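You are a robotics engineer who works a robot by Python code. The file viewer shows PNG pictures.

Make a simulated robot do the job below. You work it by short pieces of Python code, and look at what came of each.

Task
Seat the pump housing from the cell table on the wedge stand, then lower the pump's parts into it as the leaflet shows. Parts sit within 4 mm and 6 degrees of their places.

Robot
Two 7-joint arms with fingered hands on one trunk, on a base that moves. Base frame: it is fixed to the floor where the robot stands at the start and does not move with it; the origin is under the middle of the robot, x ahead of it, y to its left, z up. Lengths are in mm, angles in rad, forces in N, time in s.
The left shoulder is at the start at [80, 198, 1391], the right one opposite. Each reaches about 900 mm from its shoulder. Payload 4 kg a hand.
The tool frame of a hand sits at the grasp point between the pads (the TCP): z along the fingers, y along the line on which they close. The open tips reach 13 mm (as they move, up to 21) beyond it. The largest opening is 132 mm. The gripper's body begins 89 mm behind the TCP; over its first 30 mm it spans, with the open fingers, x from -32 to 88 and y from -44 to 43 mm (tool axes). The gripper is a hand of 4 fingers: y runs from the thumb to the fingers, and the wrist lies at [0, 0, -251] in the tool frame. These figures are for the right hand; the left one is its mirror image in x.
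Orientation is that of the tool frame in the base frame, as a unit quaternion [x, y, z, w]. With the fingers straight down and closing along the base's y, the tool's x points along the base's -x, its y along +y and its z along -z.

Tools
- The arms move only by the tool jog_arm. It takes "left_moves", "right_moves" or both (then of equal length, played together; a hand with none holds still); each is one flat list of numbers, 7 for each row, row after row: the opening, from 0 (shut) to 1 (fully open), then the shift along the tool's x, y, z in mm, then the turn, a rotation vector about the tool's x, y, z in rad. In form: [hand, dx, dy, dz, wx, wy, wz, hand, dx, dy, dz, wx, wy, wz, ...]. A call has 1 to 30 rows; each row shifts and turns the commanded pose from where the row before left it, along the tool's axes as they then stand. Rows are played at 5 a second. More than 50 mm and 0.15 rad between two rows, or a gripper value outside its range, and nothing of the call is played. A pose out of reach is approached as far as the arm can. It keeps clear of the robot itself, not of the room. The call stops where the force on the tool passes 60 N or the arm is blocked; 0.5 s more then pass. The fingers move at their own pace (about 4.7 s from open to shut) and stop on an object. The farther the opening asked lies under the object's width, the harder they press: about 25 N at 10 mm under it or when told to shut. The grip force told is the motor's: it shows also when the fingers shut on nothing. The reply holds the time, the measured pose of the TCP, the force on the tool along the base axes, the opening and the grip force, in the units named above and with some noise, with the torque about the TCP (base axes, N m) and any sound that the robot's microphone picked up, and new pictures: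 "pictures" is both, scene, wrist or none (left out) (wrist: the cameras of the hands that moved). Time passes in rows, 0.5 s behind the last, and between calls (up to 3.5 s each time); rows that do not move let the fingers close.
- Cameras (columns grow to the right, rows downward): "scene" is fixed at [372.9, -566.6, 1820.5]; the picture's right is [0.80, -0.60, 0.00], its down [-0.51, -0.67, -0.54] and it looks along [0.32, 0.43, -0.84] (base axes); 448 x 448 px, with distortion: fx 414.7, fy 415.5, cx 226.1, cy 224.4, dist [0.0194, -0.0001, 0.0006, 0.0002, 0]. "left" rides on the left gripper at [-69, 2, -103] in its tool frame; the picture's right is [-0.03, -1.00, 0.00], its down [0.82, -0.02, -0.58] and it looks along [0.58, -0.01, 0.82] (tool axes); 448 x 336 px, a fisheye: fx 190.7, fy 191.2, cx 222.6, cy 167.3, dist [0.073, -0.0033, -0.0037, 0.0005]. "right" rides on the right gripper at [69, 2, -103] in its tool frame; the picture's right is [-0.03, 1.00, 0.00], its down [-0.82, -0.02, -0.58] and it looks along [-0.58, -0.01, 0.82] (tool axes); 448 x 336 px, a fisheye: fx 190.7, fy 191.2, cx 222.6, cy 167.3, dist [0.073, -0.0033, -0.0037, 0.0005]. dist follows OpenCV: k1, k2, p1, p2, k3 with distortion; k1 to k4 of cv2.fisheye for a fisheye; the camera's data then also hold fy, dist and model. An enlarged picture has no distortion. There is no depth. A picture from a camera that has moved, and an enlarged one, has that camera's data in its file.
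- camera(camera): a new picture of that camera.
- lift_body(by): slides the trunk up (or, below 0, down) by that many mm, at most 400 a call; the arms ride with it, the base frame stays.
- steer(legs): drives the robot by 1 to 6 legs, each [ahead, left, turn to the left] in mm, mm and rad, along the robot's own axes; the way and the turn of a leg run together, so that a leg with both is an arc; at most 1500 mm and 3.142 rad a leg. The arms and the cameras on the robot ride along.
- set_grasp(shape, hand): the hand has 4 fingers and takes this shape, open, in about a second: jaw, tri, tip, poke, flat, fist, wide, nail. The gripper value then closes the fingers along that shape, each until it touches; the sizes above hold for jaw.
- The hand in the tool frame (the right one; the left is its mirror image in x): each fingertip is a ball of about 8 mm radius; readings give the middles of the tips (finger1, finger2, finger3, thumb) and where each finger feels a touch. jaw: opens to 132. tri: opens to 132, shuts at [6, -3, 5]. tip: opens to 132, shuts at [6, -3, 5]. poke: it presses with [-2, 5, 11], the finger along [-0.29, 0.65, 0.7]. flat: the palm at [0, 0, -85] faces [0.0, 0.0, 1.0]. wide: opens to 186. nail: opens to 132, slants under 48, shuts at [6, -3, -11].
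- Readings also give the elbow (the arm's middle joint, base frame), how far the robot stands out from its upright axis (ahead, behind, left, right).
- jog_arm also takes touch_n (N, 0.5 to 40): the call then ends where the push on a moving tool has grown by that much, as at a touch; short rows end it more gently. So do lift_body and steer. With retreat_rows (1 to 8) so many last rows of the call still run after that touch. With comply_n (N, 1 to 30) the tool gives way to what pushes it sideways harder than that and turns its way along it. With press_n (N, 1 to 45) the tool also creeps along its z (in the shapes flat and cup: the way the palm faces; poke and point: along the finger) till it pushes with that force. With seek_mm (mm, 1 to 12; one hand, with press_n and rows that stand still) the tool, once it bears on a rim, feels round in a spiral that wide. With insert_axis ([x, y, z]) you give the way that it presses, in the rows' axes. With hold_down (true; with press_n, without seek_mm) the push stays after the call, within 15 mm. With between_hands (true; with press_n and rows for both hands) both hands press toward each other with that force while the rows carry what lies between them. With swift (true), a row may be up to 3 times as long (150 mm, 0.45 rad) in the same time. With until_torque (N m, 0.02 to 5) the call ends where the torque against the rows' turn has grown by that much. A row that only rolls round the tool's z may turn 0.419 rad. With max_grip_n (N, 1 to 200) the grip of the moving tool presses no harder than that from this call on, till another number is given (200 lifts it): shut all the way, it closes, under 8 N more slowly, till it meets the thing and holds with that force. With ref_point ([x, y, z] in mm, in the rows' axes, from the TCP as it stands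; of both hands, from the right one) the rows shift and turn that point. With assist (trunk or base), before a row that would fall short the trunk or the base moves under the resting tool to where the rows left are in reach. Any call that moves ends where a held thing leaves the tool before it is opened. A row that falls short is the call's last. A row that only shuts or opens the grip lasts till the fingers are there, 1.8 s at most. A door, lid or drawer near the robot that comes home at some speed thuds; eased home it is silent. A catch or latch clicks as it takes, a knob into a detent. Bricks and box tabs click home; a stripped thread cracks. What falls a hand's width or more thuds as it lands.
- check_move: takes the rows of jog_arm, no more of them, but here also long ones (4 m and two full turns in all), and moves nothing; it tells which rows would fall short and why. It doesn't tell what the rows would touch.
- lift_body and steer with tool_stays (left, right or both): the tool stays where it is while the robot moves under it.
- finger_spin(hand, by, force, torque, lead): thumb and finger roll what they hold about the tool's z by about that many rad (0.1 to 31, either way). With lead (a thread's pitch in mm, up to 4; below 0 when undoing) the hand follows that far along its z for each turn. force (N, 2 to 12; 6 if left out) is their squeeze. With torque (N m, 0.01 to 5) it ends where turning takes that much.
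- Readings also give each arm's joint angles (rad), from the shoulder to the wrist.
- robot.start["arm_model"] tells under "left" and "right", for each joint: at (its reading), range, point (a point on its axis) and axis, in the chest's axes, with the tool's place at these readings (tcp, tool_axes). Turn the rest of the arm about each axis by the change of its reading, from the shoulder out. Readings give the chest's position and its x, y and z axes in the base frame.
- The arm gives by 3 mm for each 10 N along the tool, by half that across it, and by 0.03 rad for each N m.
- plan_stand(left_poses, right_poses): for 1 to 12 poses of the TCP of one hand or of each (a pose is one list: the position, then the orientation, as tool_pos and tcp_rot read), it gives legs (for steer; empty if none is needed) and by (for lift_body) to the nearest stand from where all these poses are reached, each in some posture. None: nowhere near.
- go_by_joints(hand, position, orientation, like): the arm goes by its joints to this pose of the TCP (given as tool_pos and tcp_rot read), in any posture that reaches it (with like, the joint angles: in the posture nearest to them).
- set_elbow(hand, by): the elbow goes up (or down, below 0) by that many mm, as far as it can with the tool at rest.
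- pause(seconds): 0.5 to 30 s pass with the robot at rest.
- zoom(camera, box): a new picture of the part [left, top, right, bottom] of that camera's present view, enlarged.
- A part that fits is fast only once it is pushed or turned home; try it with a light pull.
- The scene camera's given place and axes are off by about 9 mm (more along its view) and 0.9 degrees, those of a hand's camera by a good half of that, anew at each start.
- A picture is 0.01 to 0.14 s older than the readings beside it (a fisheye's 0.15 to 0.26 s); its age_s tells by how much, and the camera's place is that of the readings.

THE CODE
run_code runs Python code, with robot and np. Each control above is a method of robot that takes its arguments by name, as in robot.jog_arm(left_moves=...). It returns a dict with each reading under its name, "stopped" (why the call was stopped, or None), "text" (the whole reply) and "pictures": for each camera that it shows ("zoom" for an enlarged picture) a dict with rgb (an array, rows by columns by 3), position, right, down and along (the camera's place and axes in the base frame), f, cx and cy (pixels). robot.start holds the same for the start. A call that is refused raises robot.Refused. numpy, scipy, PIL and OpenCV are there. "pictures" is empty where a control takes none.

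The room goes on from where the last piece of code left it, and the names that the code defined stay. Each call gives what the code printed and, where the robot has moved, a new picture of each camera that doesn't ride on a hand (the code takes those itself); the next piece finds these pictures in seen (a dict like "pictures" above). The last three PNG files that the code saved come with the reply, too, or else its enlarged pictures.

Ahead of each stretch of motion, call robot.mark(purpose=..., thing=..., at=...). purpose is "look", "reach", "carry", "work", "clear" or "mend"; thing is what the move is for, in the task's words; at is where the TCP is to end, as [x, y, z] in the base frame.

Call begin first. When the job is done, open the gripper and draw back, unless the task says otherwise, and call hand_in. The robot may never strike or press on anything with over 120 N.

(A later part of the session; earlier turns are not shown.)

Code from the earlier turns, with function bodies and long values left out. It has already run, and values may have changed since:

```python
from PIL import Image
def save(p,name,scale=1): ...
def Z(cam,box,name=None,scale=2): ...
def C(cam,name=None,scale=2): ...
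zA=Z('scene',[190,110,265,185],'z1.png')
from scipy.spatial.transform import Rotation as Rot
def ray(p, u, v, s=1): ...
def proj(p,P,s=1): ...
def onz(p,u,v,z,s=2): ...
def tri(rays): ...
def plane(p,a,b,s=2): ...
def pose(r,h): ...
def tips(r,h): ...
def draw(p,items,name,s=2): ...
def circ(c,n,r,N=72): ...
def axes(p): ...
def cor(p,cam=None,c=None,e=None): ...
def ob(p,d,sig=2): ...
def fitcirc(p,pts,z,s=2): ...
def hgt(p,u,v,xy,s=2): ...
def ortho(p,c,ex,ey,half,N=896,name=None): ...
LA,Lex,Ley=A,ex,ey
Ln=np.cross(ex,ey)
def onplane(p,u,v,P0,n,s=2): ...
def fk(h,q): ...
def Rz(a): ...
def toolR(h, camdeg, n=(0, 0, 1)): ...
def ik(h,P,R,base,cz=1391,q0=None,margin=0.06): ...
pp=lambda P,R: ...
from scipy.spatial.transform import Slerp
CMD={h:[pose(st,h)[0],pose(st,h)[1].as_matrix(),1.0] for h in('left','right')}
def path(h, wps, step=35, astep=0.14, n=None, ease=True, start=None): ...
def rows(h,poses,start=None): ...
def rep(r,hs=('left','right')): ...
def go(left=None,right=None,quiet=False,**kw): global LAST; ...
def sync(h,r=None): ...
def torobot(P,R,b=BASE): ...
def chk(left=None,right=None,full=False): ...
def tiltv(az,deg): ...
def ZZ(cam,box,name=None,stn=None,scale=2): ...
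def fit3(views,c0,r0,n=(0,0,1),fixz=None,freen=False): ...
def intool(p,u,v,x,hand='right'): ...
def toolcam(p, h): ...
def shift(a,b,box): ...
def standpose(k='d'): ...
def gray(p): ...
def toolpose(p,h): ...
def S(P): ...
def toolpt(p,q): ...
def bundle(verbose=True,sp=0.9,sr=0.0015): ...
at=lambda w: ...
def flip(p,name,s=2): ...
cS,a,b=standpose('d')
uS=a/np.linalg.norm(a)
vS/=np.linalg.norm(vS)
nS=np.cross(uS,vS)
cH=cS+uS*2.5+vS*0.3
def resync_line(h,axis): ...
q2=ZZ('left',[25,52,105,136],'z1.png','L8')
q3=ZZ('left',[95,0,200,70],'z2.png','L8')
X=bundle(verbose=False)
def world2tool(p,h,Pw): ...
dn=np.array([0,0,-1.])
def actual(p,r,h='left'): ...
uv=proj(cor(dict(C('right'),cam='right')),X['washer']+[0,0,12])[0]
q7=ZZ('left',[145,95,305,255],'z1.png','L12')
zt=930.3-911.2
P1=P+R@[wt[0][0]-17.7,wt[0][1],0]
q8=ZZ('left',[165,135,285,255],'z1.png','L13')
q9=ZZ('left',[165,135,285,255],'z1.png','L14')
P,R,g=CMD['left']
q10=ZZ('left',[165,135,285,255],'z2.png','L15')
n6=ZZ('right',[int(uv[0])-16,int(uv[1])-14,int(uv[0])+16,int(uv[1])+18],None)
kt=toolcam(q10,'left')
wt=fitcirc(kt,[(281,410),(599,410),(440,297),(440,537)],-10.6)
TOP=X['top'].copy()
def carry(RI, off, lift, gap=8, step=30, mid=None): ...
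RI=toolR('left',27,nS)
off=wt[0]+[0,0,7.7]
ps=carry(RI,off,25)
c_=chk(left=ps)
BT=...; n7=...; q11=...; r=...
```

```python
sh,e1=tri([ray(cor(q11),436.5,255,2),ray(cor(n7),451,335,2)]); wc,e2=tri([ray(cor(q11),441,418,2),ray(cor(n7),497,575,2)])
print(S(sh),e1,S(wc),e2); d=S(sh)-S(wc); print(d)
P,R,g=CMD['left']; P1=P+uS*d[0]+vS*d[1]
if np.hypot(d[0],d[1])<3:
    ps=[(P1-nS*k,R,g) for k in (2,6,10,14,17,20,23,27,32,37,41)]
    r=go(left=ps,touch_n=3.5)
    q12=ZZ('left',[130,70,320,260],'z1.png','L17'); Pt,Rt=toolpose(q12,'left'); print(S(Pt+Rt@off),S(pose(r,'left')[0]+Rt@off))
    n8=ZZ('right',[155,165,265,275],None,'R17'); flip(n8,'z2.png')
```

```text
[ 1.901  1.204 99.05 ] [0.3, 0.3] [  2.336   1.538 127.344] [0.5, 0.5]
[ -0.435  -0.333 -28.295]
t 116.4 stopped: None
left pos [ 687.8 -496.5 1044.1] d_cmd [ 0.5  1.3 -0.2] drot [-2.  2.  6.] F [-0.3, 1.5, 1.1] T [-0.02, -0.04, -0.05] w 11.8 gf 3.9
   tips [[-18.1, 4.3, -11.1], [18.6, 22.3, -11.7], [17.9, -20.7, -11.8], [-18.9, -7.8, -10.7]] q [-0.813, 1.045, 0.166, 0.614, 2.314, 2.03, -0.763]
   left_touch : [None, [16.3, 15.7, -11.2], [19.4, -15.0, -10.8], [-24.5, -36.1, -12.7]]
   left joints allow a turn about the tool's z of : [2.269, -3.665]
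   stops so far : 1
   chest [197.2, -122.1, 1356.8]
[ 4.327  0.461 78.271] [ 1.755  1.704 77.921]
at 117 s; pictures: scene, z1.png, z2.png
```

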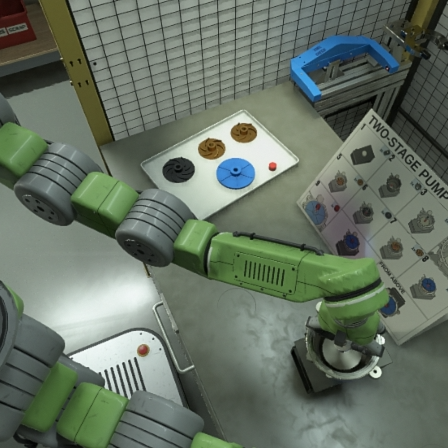

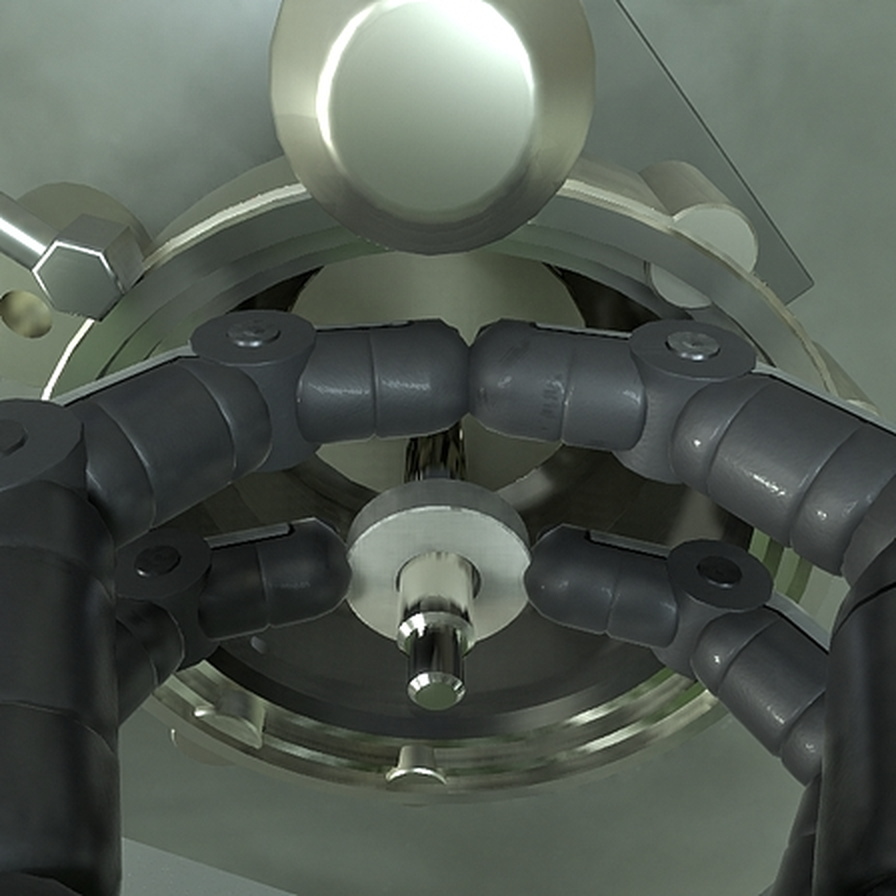

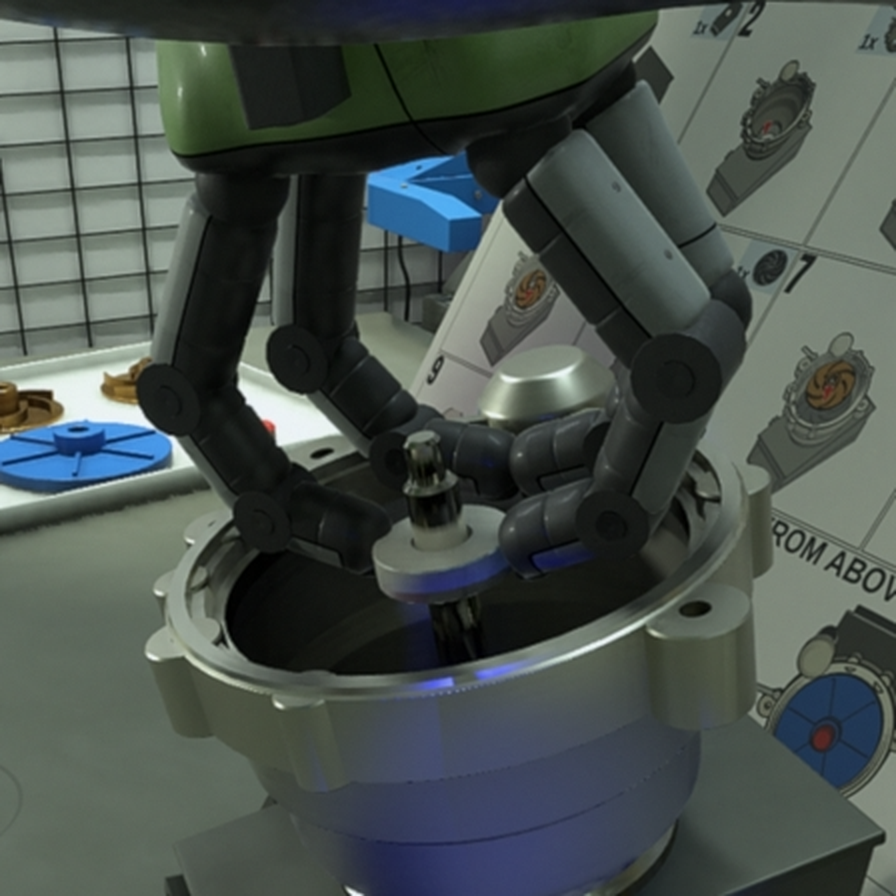

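```python
P,R,g=CMD['left']
robot.mark(purpose='clear',thing='white washer',at=list(map(float,P+nS*62)))
r=go(left=[(P+nS*5,R,0.0),(P+nS*6,R,0.3),(P+nS*6,R,0.3),(P+nS*6,R,0.3),(P+nS*6,R,0.3),(P+nS*6,R,0.3)],max_grip_n=200)
if r['left_gripper_width']>33:
    r=go(left=[(P+nS*k,R,0.3) for k in (14,32,50,62)])
q13=ZZ('left',[130,50,320,240],'z1.png','L18')
n8=ZZ('right',[155,165,265,275],None,'R18'); flip(n8,'z2.png')
f10=ZZ('scene',[300,305,390,395],'z3.png')
```

```text
t 118.2 stopped: None
left pos [ 687.2 -498.7 1050.7] d_cmd [ 1.1 -1.3  0.6] drot [-1. -0.  2.] F [-1.0, -0.6, 0.4] T [-0.03, -0.06, -0.04] w 39.3 gf 0.1
   tips [[-18.5, 27.4, -11.1], [17.9, 27.5, -11.2], [17.7, -27.5, -11.3], [-18.7, -28.0, -10.1]] q [-0.815, 1.04, 0.183, 0.62, 2.3, 2.053, -0.775]
   left_mean force : [-0.6, -0.12, 0.28]
   left_touch : [None, None, None, [-20.9, -39.8, -5.9]]
   right_mean force : [-0.12, -0.03, -0.04]
   left joints allow a turn about the tool's z of : [2.269, -3.665]
   stops so far : 1
   chest [196.8, -122.3, 1356.9]
t 119.4 stopped: None
left pos [ 674.5 -492.8 1103.7] d_cmd [ 0.3  0.8 -1. ] drot [0. 2. 6.] F [0.0, -1.3, 0.2] T [-0.02, -0.01, 0.01] w 39.8 gf 0.0
   tips [[-18.5, 27.4, -11.1], [17.9, 27.5, -11.2], [17.7, -27.5, -11.3], [-17.3, -28.1, -9.8]] q [-0.827, 1.004, 0.335, 0.634, 2.171, 2.258, -0.906]
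   left joints allow a turn about the tool's z of : [2.269, -3.84]
   stops so far : 1
   chest [197.3, -122.4, 1356.8]
at 119 s; pictures: scene, z1.png, z2.png, z3.png
```

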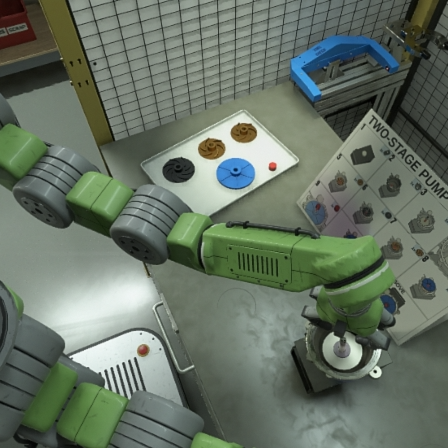

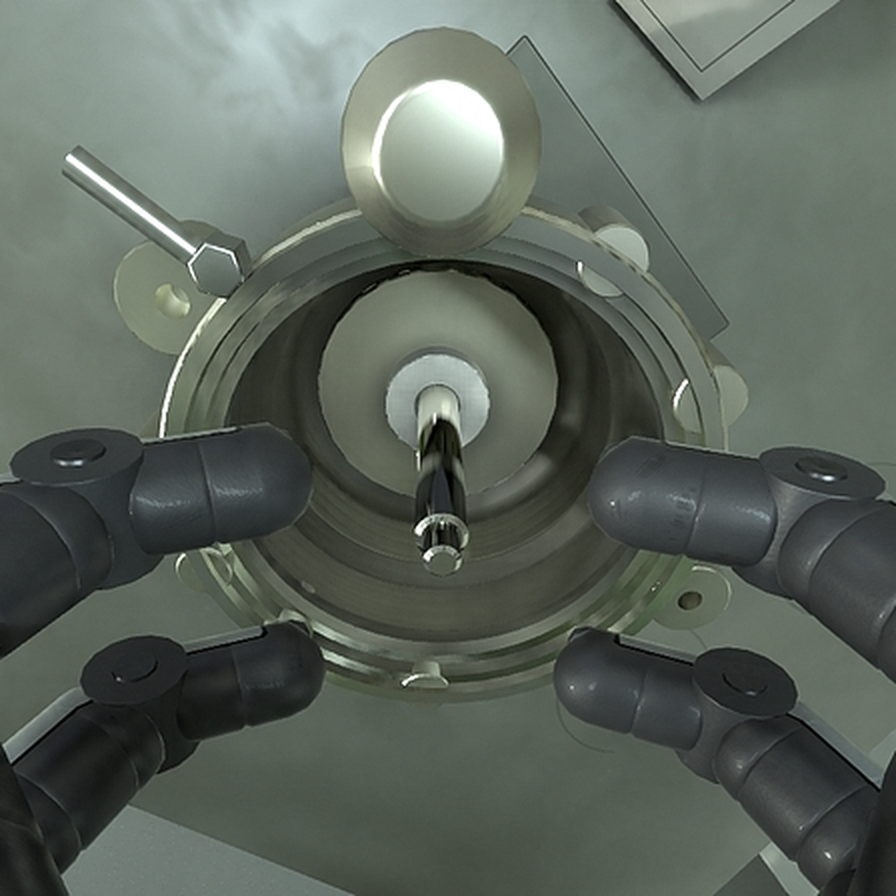

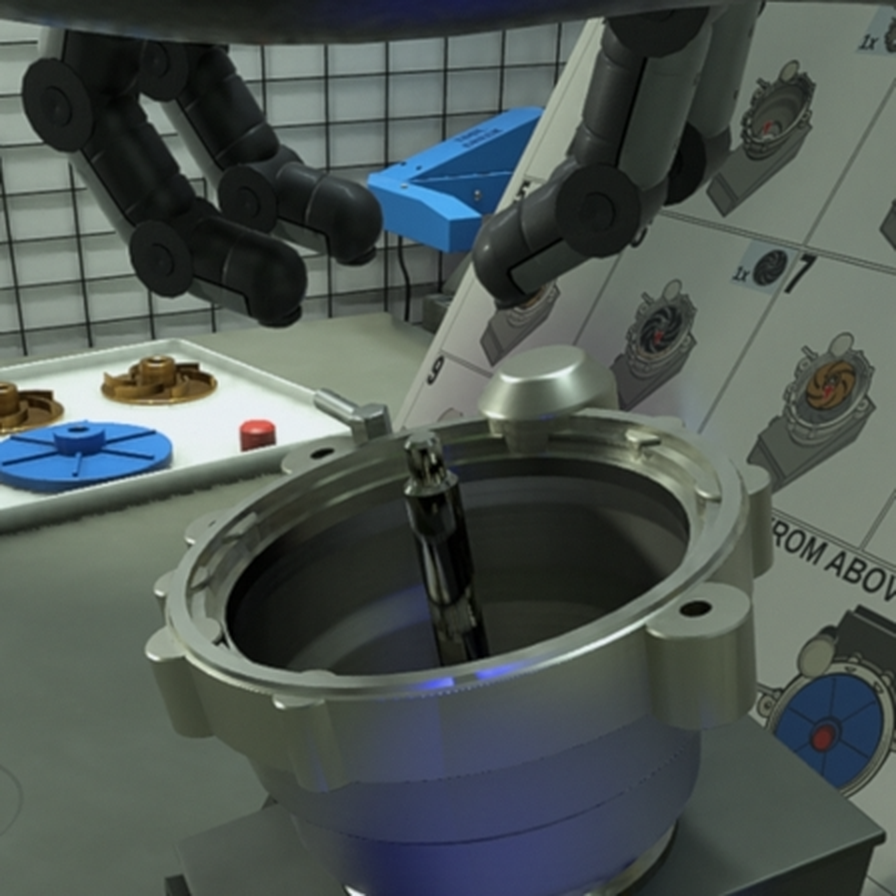

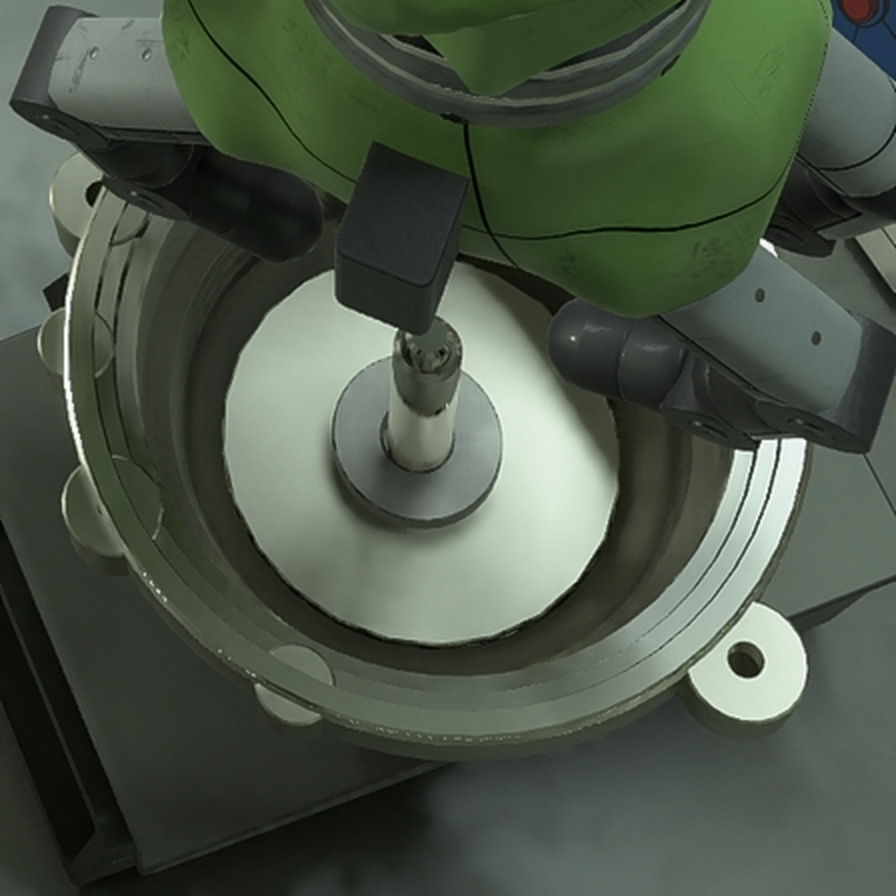

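```python
print('washer',S(fit3([(q13,[(385,403),(490,403),(438,352)]),(f10,[(332,436),(502,436),(417,521),(375,362)])],cH+nS*26,16,nS)[0][:3]),'disc',S(fit3([(q13,[(318,385),(558,385),(438,269)]),(f10,[(222,445),(620,450),(425,643),(300,287)])],cH+nS*19,37,nS)[0][:3]))
print('lugs',S(onplane(f10,746,660,cS+nS*86.3,nS)))
ob(q2,dict(imp1=(448,559))); ob(q3,dict(imp2=(438,333)),4); X=bundle(verbose=False); print(X['imp1'],X['imp2'])
A=ortho(q2,np.r_[X['imp1'][:2],914],[1,0,0],[0,1,0],44.8); B=ortho(zA,np.r_[X['imp1'][:2],914],[1,0,0],[0,1,0],44.8)
Image.fromarray(A).save('z1.png'); Image.fromarray(np.clip(B*1.5,0,255).astype(np.uint8)).save('z2.png')
# leaflet steps 5,6,7 rectified
ims=[]
for box in ([325,165,357,197],[349,195,381,227],[380,230,412,262],[380,290,412,322]):
    z_=ZZ('scene',box); ims.append(ortho(z_,onplane(z_,448,448,LA,Ln),Lex,Ley,30,N=448))
Image.fromarray(np.clip(np.vstack([np.hstack(ims[:2]),np.hstack(ims[2:])])*1.6,0,255).astype(np.uint8)).save('z3.png')
```

```text
washer [ 0.919 -0.441 27.243] disc [ 1.248 -0.639 20.039]
lugs [ 29.658 -64.58   86.3  ]
[816.269 131.96  922.731] [929.011 126.956 922.267]
at 119 s; pictures: z1.png, z2.png, z3.png
```

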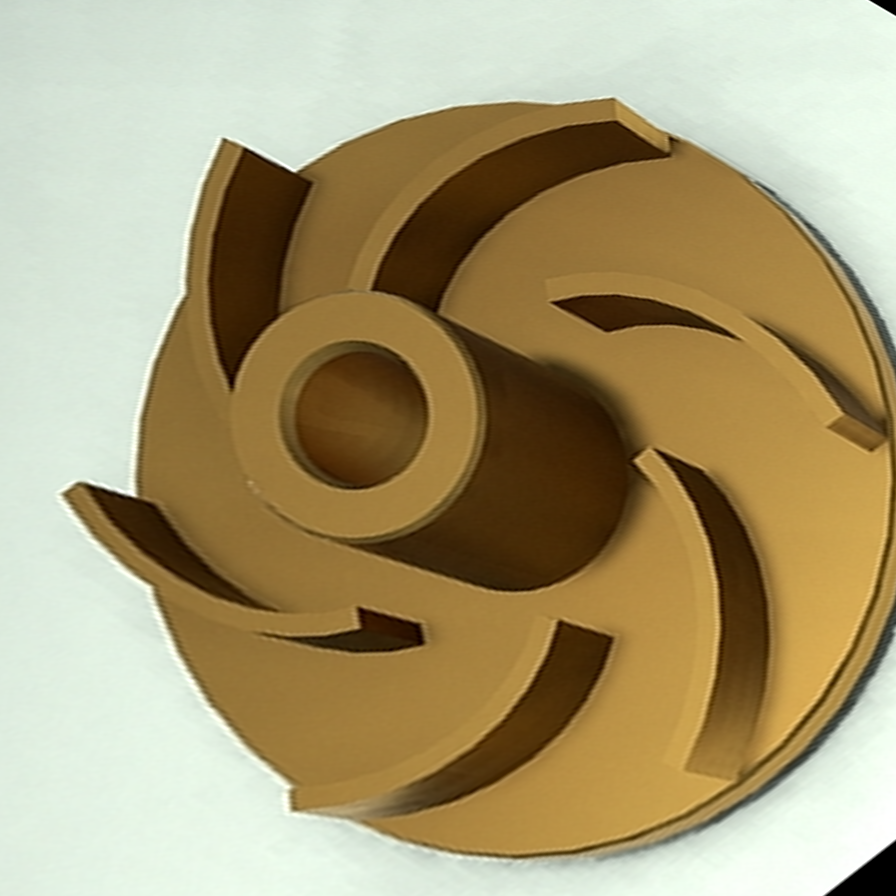

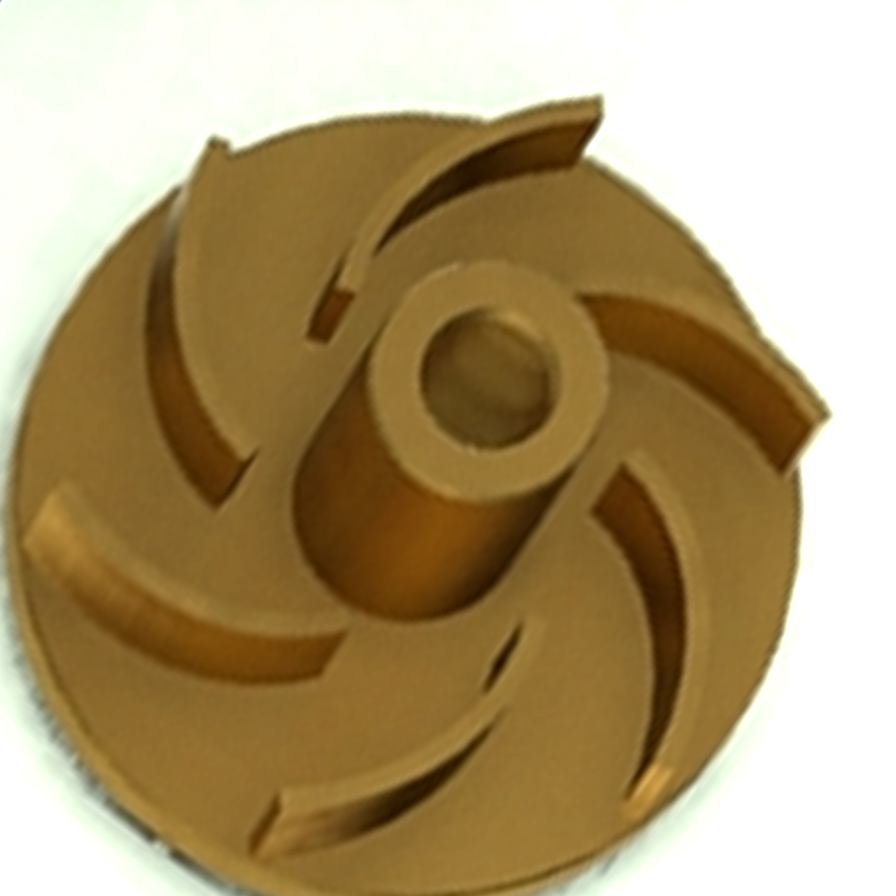

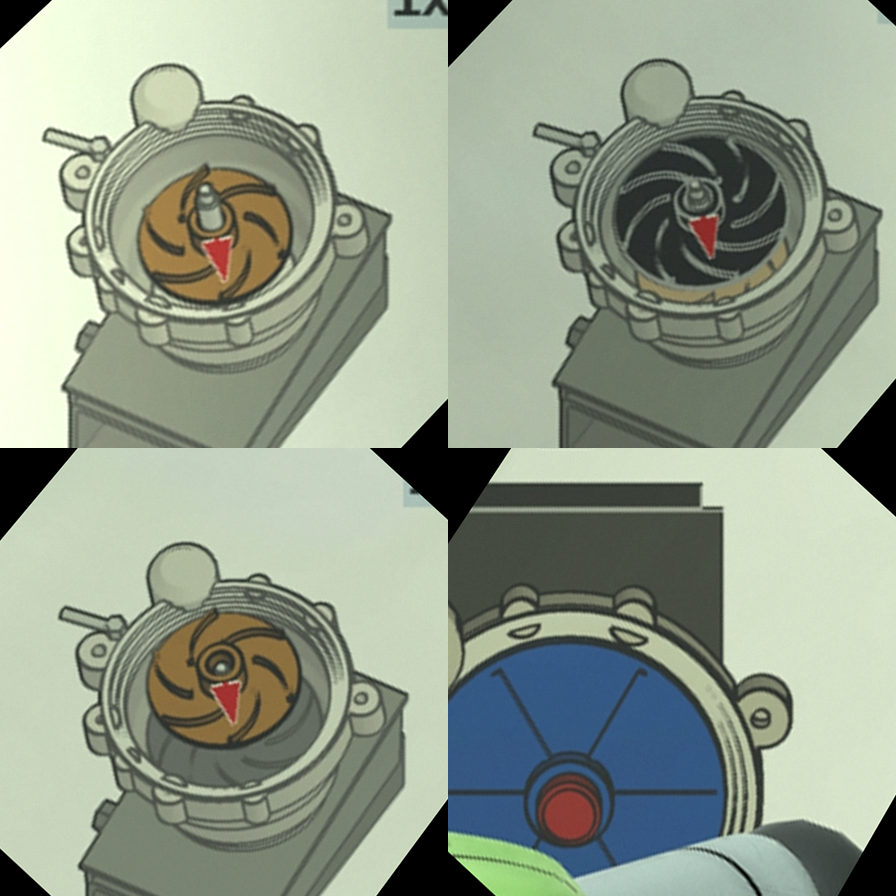

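```python
PP=np.array([18,0,-11.3])
def pickR(cd,th): return toolR('left',cd,tiltv(cd+180,th))
Rk1=pickR(-10,15); G1=X['imp1']-[0,0,3]-Rk1@PP
P,R,g=CMD['left']; sl=Slerp([0,1],Rot.from_matrix([R,Rk1]))
ps=path('left',[(P+[20,120,-5],sl(0.2).as_matrix(),0.28),(G1+[-2,-25,50],Rk1,0.25),(G1+[0,0,30],Rk1,0.25)],step=38)
c_=chk(left=ps+[(G1,Rk1,0.25)]); print(len(ps),c_)
if c_.startswith('every'):
    robot.mark(purpose='reach',thing='first bronze impeller',at=list(map(float,G1)))
    r=go(left=ps)
    s1=ZZ('left',[145,95,305,255],'z1.png','L19'); print(toolpose(s1,'left')[0])
    f9=ZZ('scene',[175,105,255,185],'z2.png')
    zs4=ZZ('scene',[280,290,400,410],'z3.png')
```

```text
19 every row is in reach
t 124.2 stopped: None
left pos [836.  127.7 944.7] d_cmd [-0.3 -0.7  1.2] drot [ 2. -4.  5.] F [-0.7, 0.5, 0.4] T [0.04, 0.01, -0.02] w 34.1 gf 0.0
   tips [[-18.4, 25.2, -10.8], [18.6, 24.9, -11.1], [17.9, -24.0, -11.5], [-19.1, -24.6, -9.9]] q [0.407, 0.003, 0.962, 0.923, 2.567, 2.005, -2.571]
   left joints allow a turn about the tool's z of : [0.524, -5.585]
   stops so far : 1
   chest [197.8, -119.4, 1361.2]
[836.341 126.923 944.72 ]
at 124 s; pictures: scene, z1.png, z2.png, z3.png
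```

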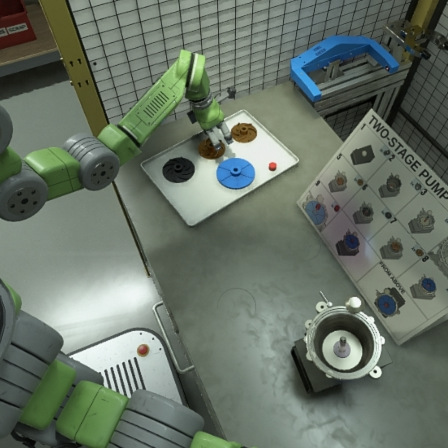

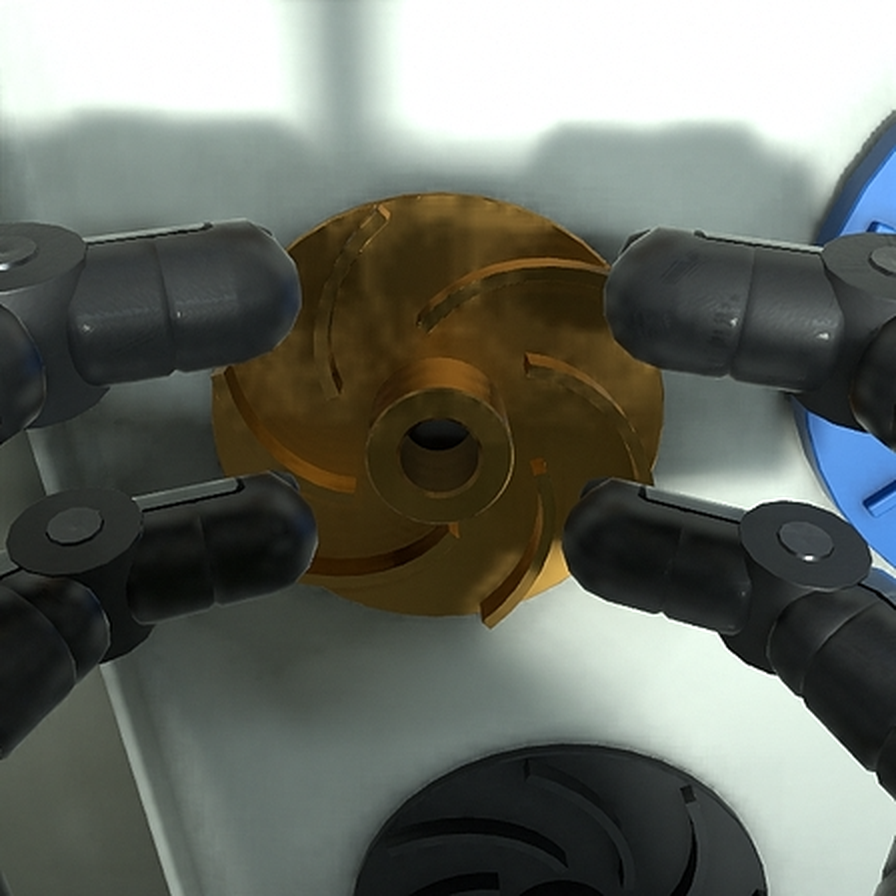

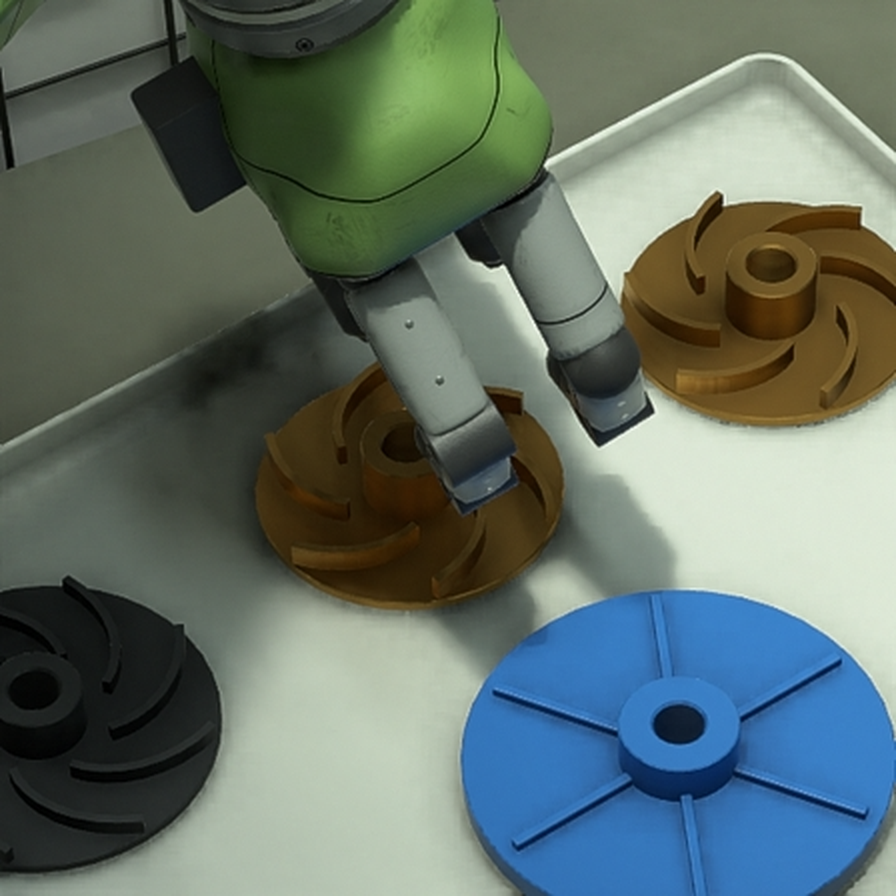

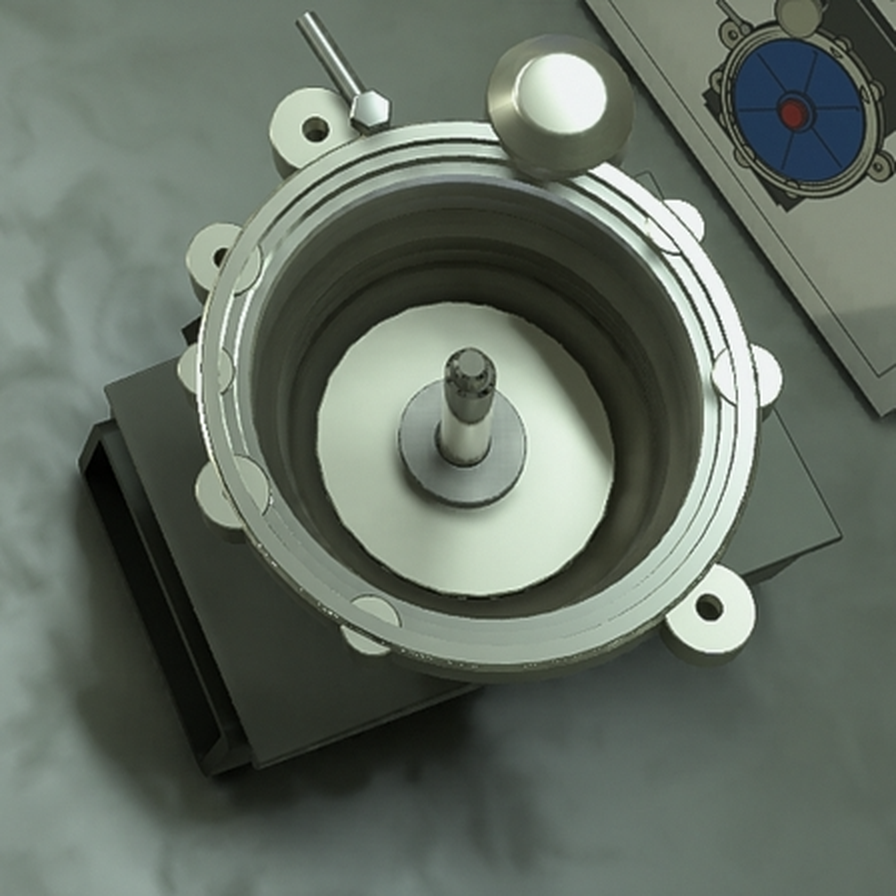

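```python
n9=ZZ('right',BT,'z3.png','R19')
print('top by scene',S(onplane(zs4,470,361,cS+nS*111.1,nS)))
def pinch_err(p,hub,depth):
    Pt,Rt=toolpose(p,'left'); return hub-[0,0,depth]-(Pt+Rt@PP)
hub=onz(cor(s1),440,457,X['imp1'][2]); e=pinch_err(s1,hub,3); print(hub,e, fitcirc(s1,[(366,455),(515,455),(440,386),(440,524)],X['imp1'][2]-0.4))
P,R,g=CMD['left']; P1=P+e
ps=[(P+e*[0.6,0.6,0.25],R,g)]+[(P1+[0,0,k],R,g) for k in (15,8,4,2,1,0)]
r=go(left=ps,touch_n=3)
s2=ZZ('left',[165,135,285,255],'z1.png','L20'); print(pinch_err(s2,hub,3))
uvI=proj(cor(dict(C('right'),cam='right')),hub)[0]
n6=ZZ('right',[int(uvI[0])-14,int(uvI[1])-12,int(uvI[0])+14,int(uvI[1])+16],None); flip(n6,'z2.png')
```

```text
top by scene [  1.696   1.081 111.1  ]
[815.69  130.05  922.731] [ -0.612  -0.316 -31.179] (array([815.529, 129.975, 922.331]), np.float64(24.1))
t 126.7 stopped: stopped in row 7 (left hand): the force on the tool changed by as much as was asked; the commanded pose now lies on the row's line, as far along as the tool got
left pos [836.  129.6 915.2] d_cmd [0.3 1.5 2.9] drot [ 2. -2.  5.] F [-0.2, 0.7, 0.8] T [-0.03, 0.0, -0.03] w 33.5 gf 0.1
   tips [[-18.4, 25.2, -10.8], [18.4, 24.4, -10.9], [17.9, -24.0, -11.5], [-19.1, -24.6, -9.9]] q [0.407, 0.01, 0.892, 0.918, 2.616, 1.911, -2.529]
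   left_touch : [None, None, [19.5, -29.3, -3.9], None]
   left joints allow a turn about the tool's z of : [0.524, -5.585]
   stops so far : 1
   stopped in row 7 (left hand) : the force on the tool changed by as much as was asked; the commanded pose now lies on the row's line, as far along as the tool got
   chest [197.6, -119.5, 1361.2]
[-2.15  -0.811 -1.365]
at 127 s; pictures: scene, z3.png, z1.png, z2.png
```

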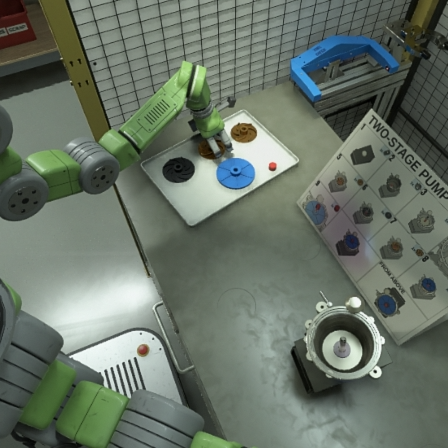

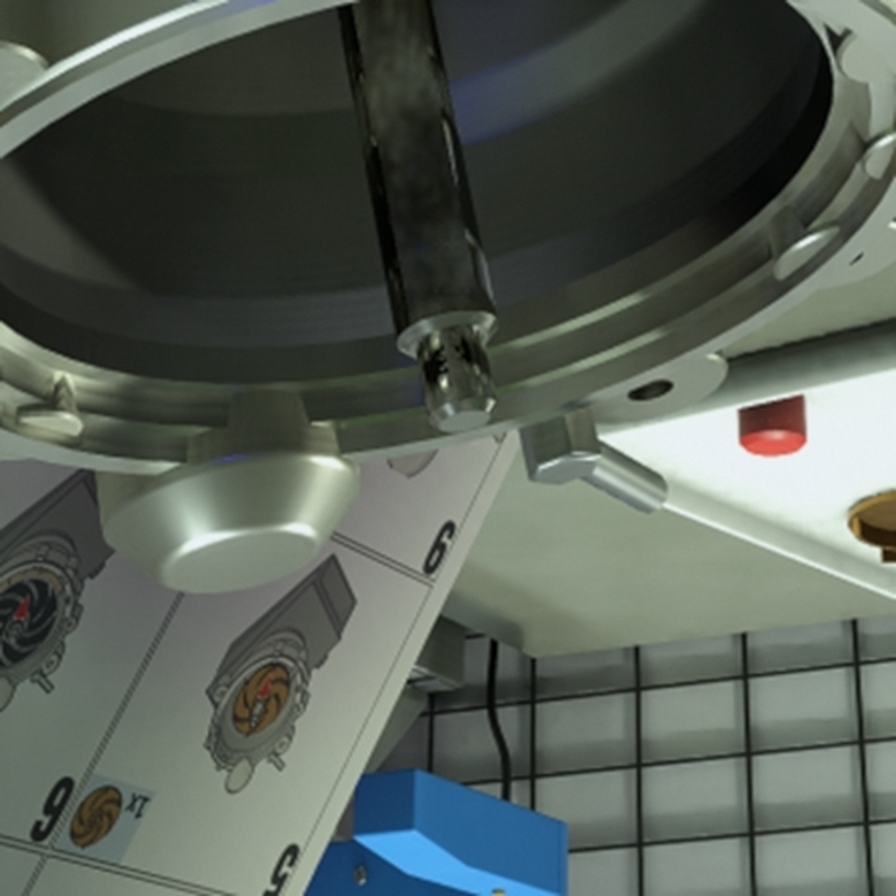

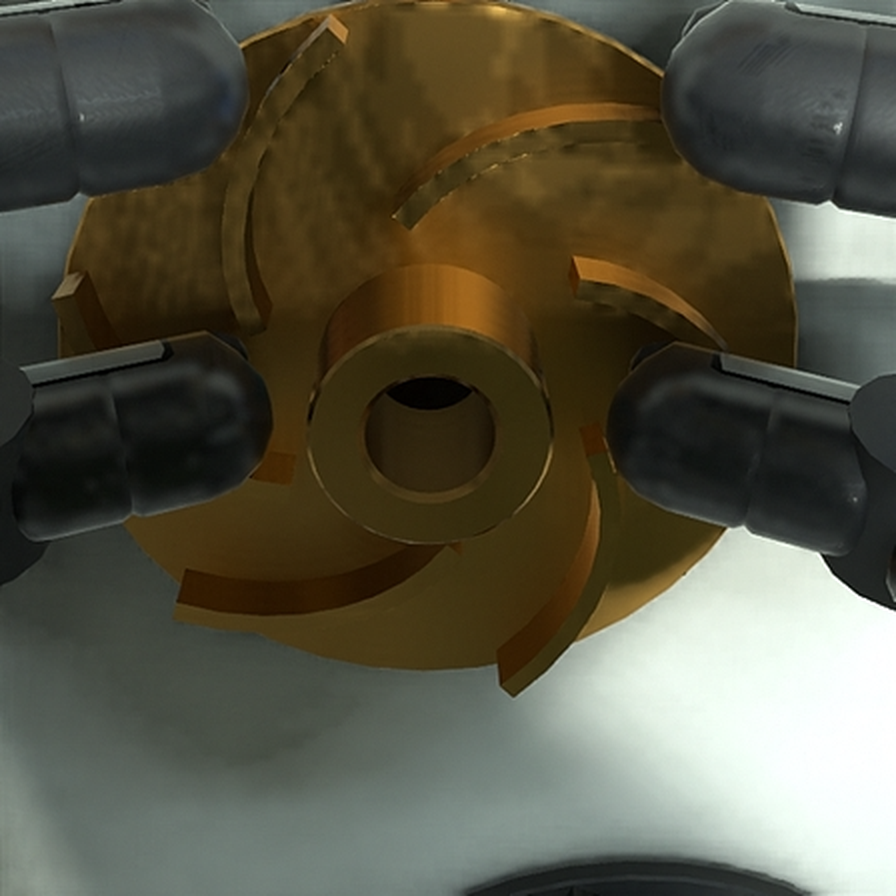

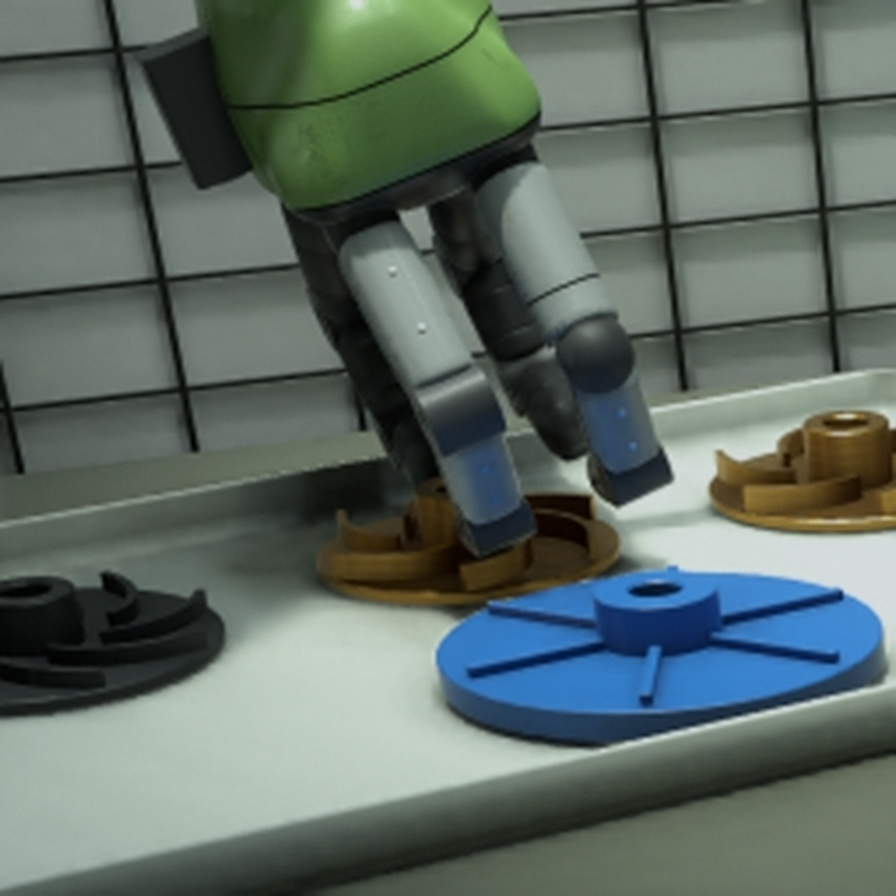

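```python
hub=fitcirc(s2,[(307,432),(554,432),(430,324),(430,544)],X['imp1'][2]-0.4); print(hub); hub=hub[0]+[0,0,0.4]; e=pinch_err(s2,hub,3.6); print(e)
CMD['left'][0]=actual(s2,r); P,R,g=CMD['left']; P1=P+e
r=go(left=[(P+e*[1,1,0],R,0.19),(P+e*[1,1,0.2],R,0.19),(P+e*[1,1,0.6],R,0.19),(P1,R,0.19),(P1,R,0.19),(P1,R,0),(P1,R,0),(P1,R,0)],max_grip_n=16)
s3=ZZ('left',[165,125,285,245],'z1.png','L21'); print(pinch_err(s3,hub,3.6))
robot.mark(purpose='carry',thing='first bronze impeller',at=list(map(float,cH+nS*65)))
r=go(left=[(P1+[0,0,4],R,0),(P1+[0,0,12],R,0)])
s4=ZZ('left',[165,125,285,245],'z2.png','L22'); print(pinch_err(s4,hub,3.6))
n6=ZZ('right',[int(uvI[0])-14,int(uvI[1])-12,int(uvI[0])+14,int(uvI[1])+16],None); flip(n6,'z3.png')
```

```text
(array([816.92 , 131.891, 922.331]), np.float64(24.0))
[-0.921  1.03  -1.965]
t 133.3 stopped: None
left pos [835.1 129.3 912.8] d_cmd [-0.9 -0.2 -0.3] drot [ 2. -2.  5.] F [0.5, -0.2, 2.1] T [-0.02, 0.07, 0.02] w 8.1 gf 3.4
   tips [[-17.7, 4.4, -11.5], [18.3, 19.4, -10.7], [18.8, -16.5, -11.4], [-19.1, -7.4, -11.0]] q [0.408, 0.003, 0.89, 0.923, 2.618, 1.908, -2.527]
   left_mean force : [0.97, -0.48, 1.95]
   left_touch : [None, [18.2, 16.5, -9.9], [21.2, -14.5, -9.6], None]
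   right_mean force : [-0.05, -0.15, -0.06]
   left joints allow a turn about the tool's z of : [0.524, -5.585]
   stops so far : 1
   chest [197.6, -119.8, 1361.2]
[ 3.082  0.586 -0.777]
t 134.2 stopped: None
left pos [834.7 129.5 923.3] d_cmd [-1.3 -0.  -1.8] drot [ 2. -4.  5.] F [-0.1, 0.0, -0.4] T [0.03, -0.02, -0.05] w 7.9 gf 2.8
   tips [[-17.7, 4.4, -11.5], [17.5, 18.5, -10.6], [18.1, -15.1, -11.5], [-19.0, -8.8, -12.2]] q [0.408, -0.002, 0.916, 0.93, 2.602, 1.941, -2.543]
   left_touch : [None, [15.7, 13.2, -3.8], [22.2, -10.1, -3.3], None]
   left joints allow a turn about the tool's z of : [0.524, -5.585]
   stops so far : 1
   chest [197.4, -119.6, 1361.2]
[  1.057  -0.208 -10.542]
at 135 s; pictures: scene, z1.png, z2.png, z3.png
```

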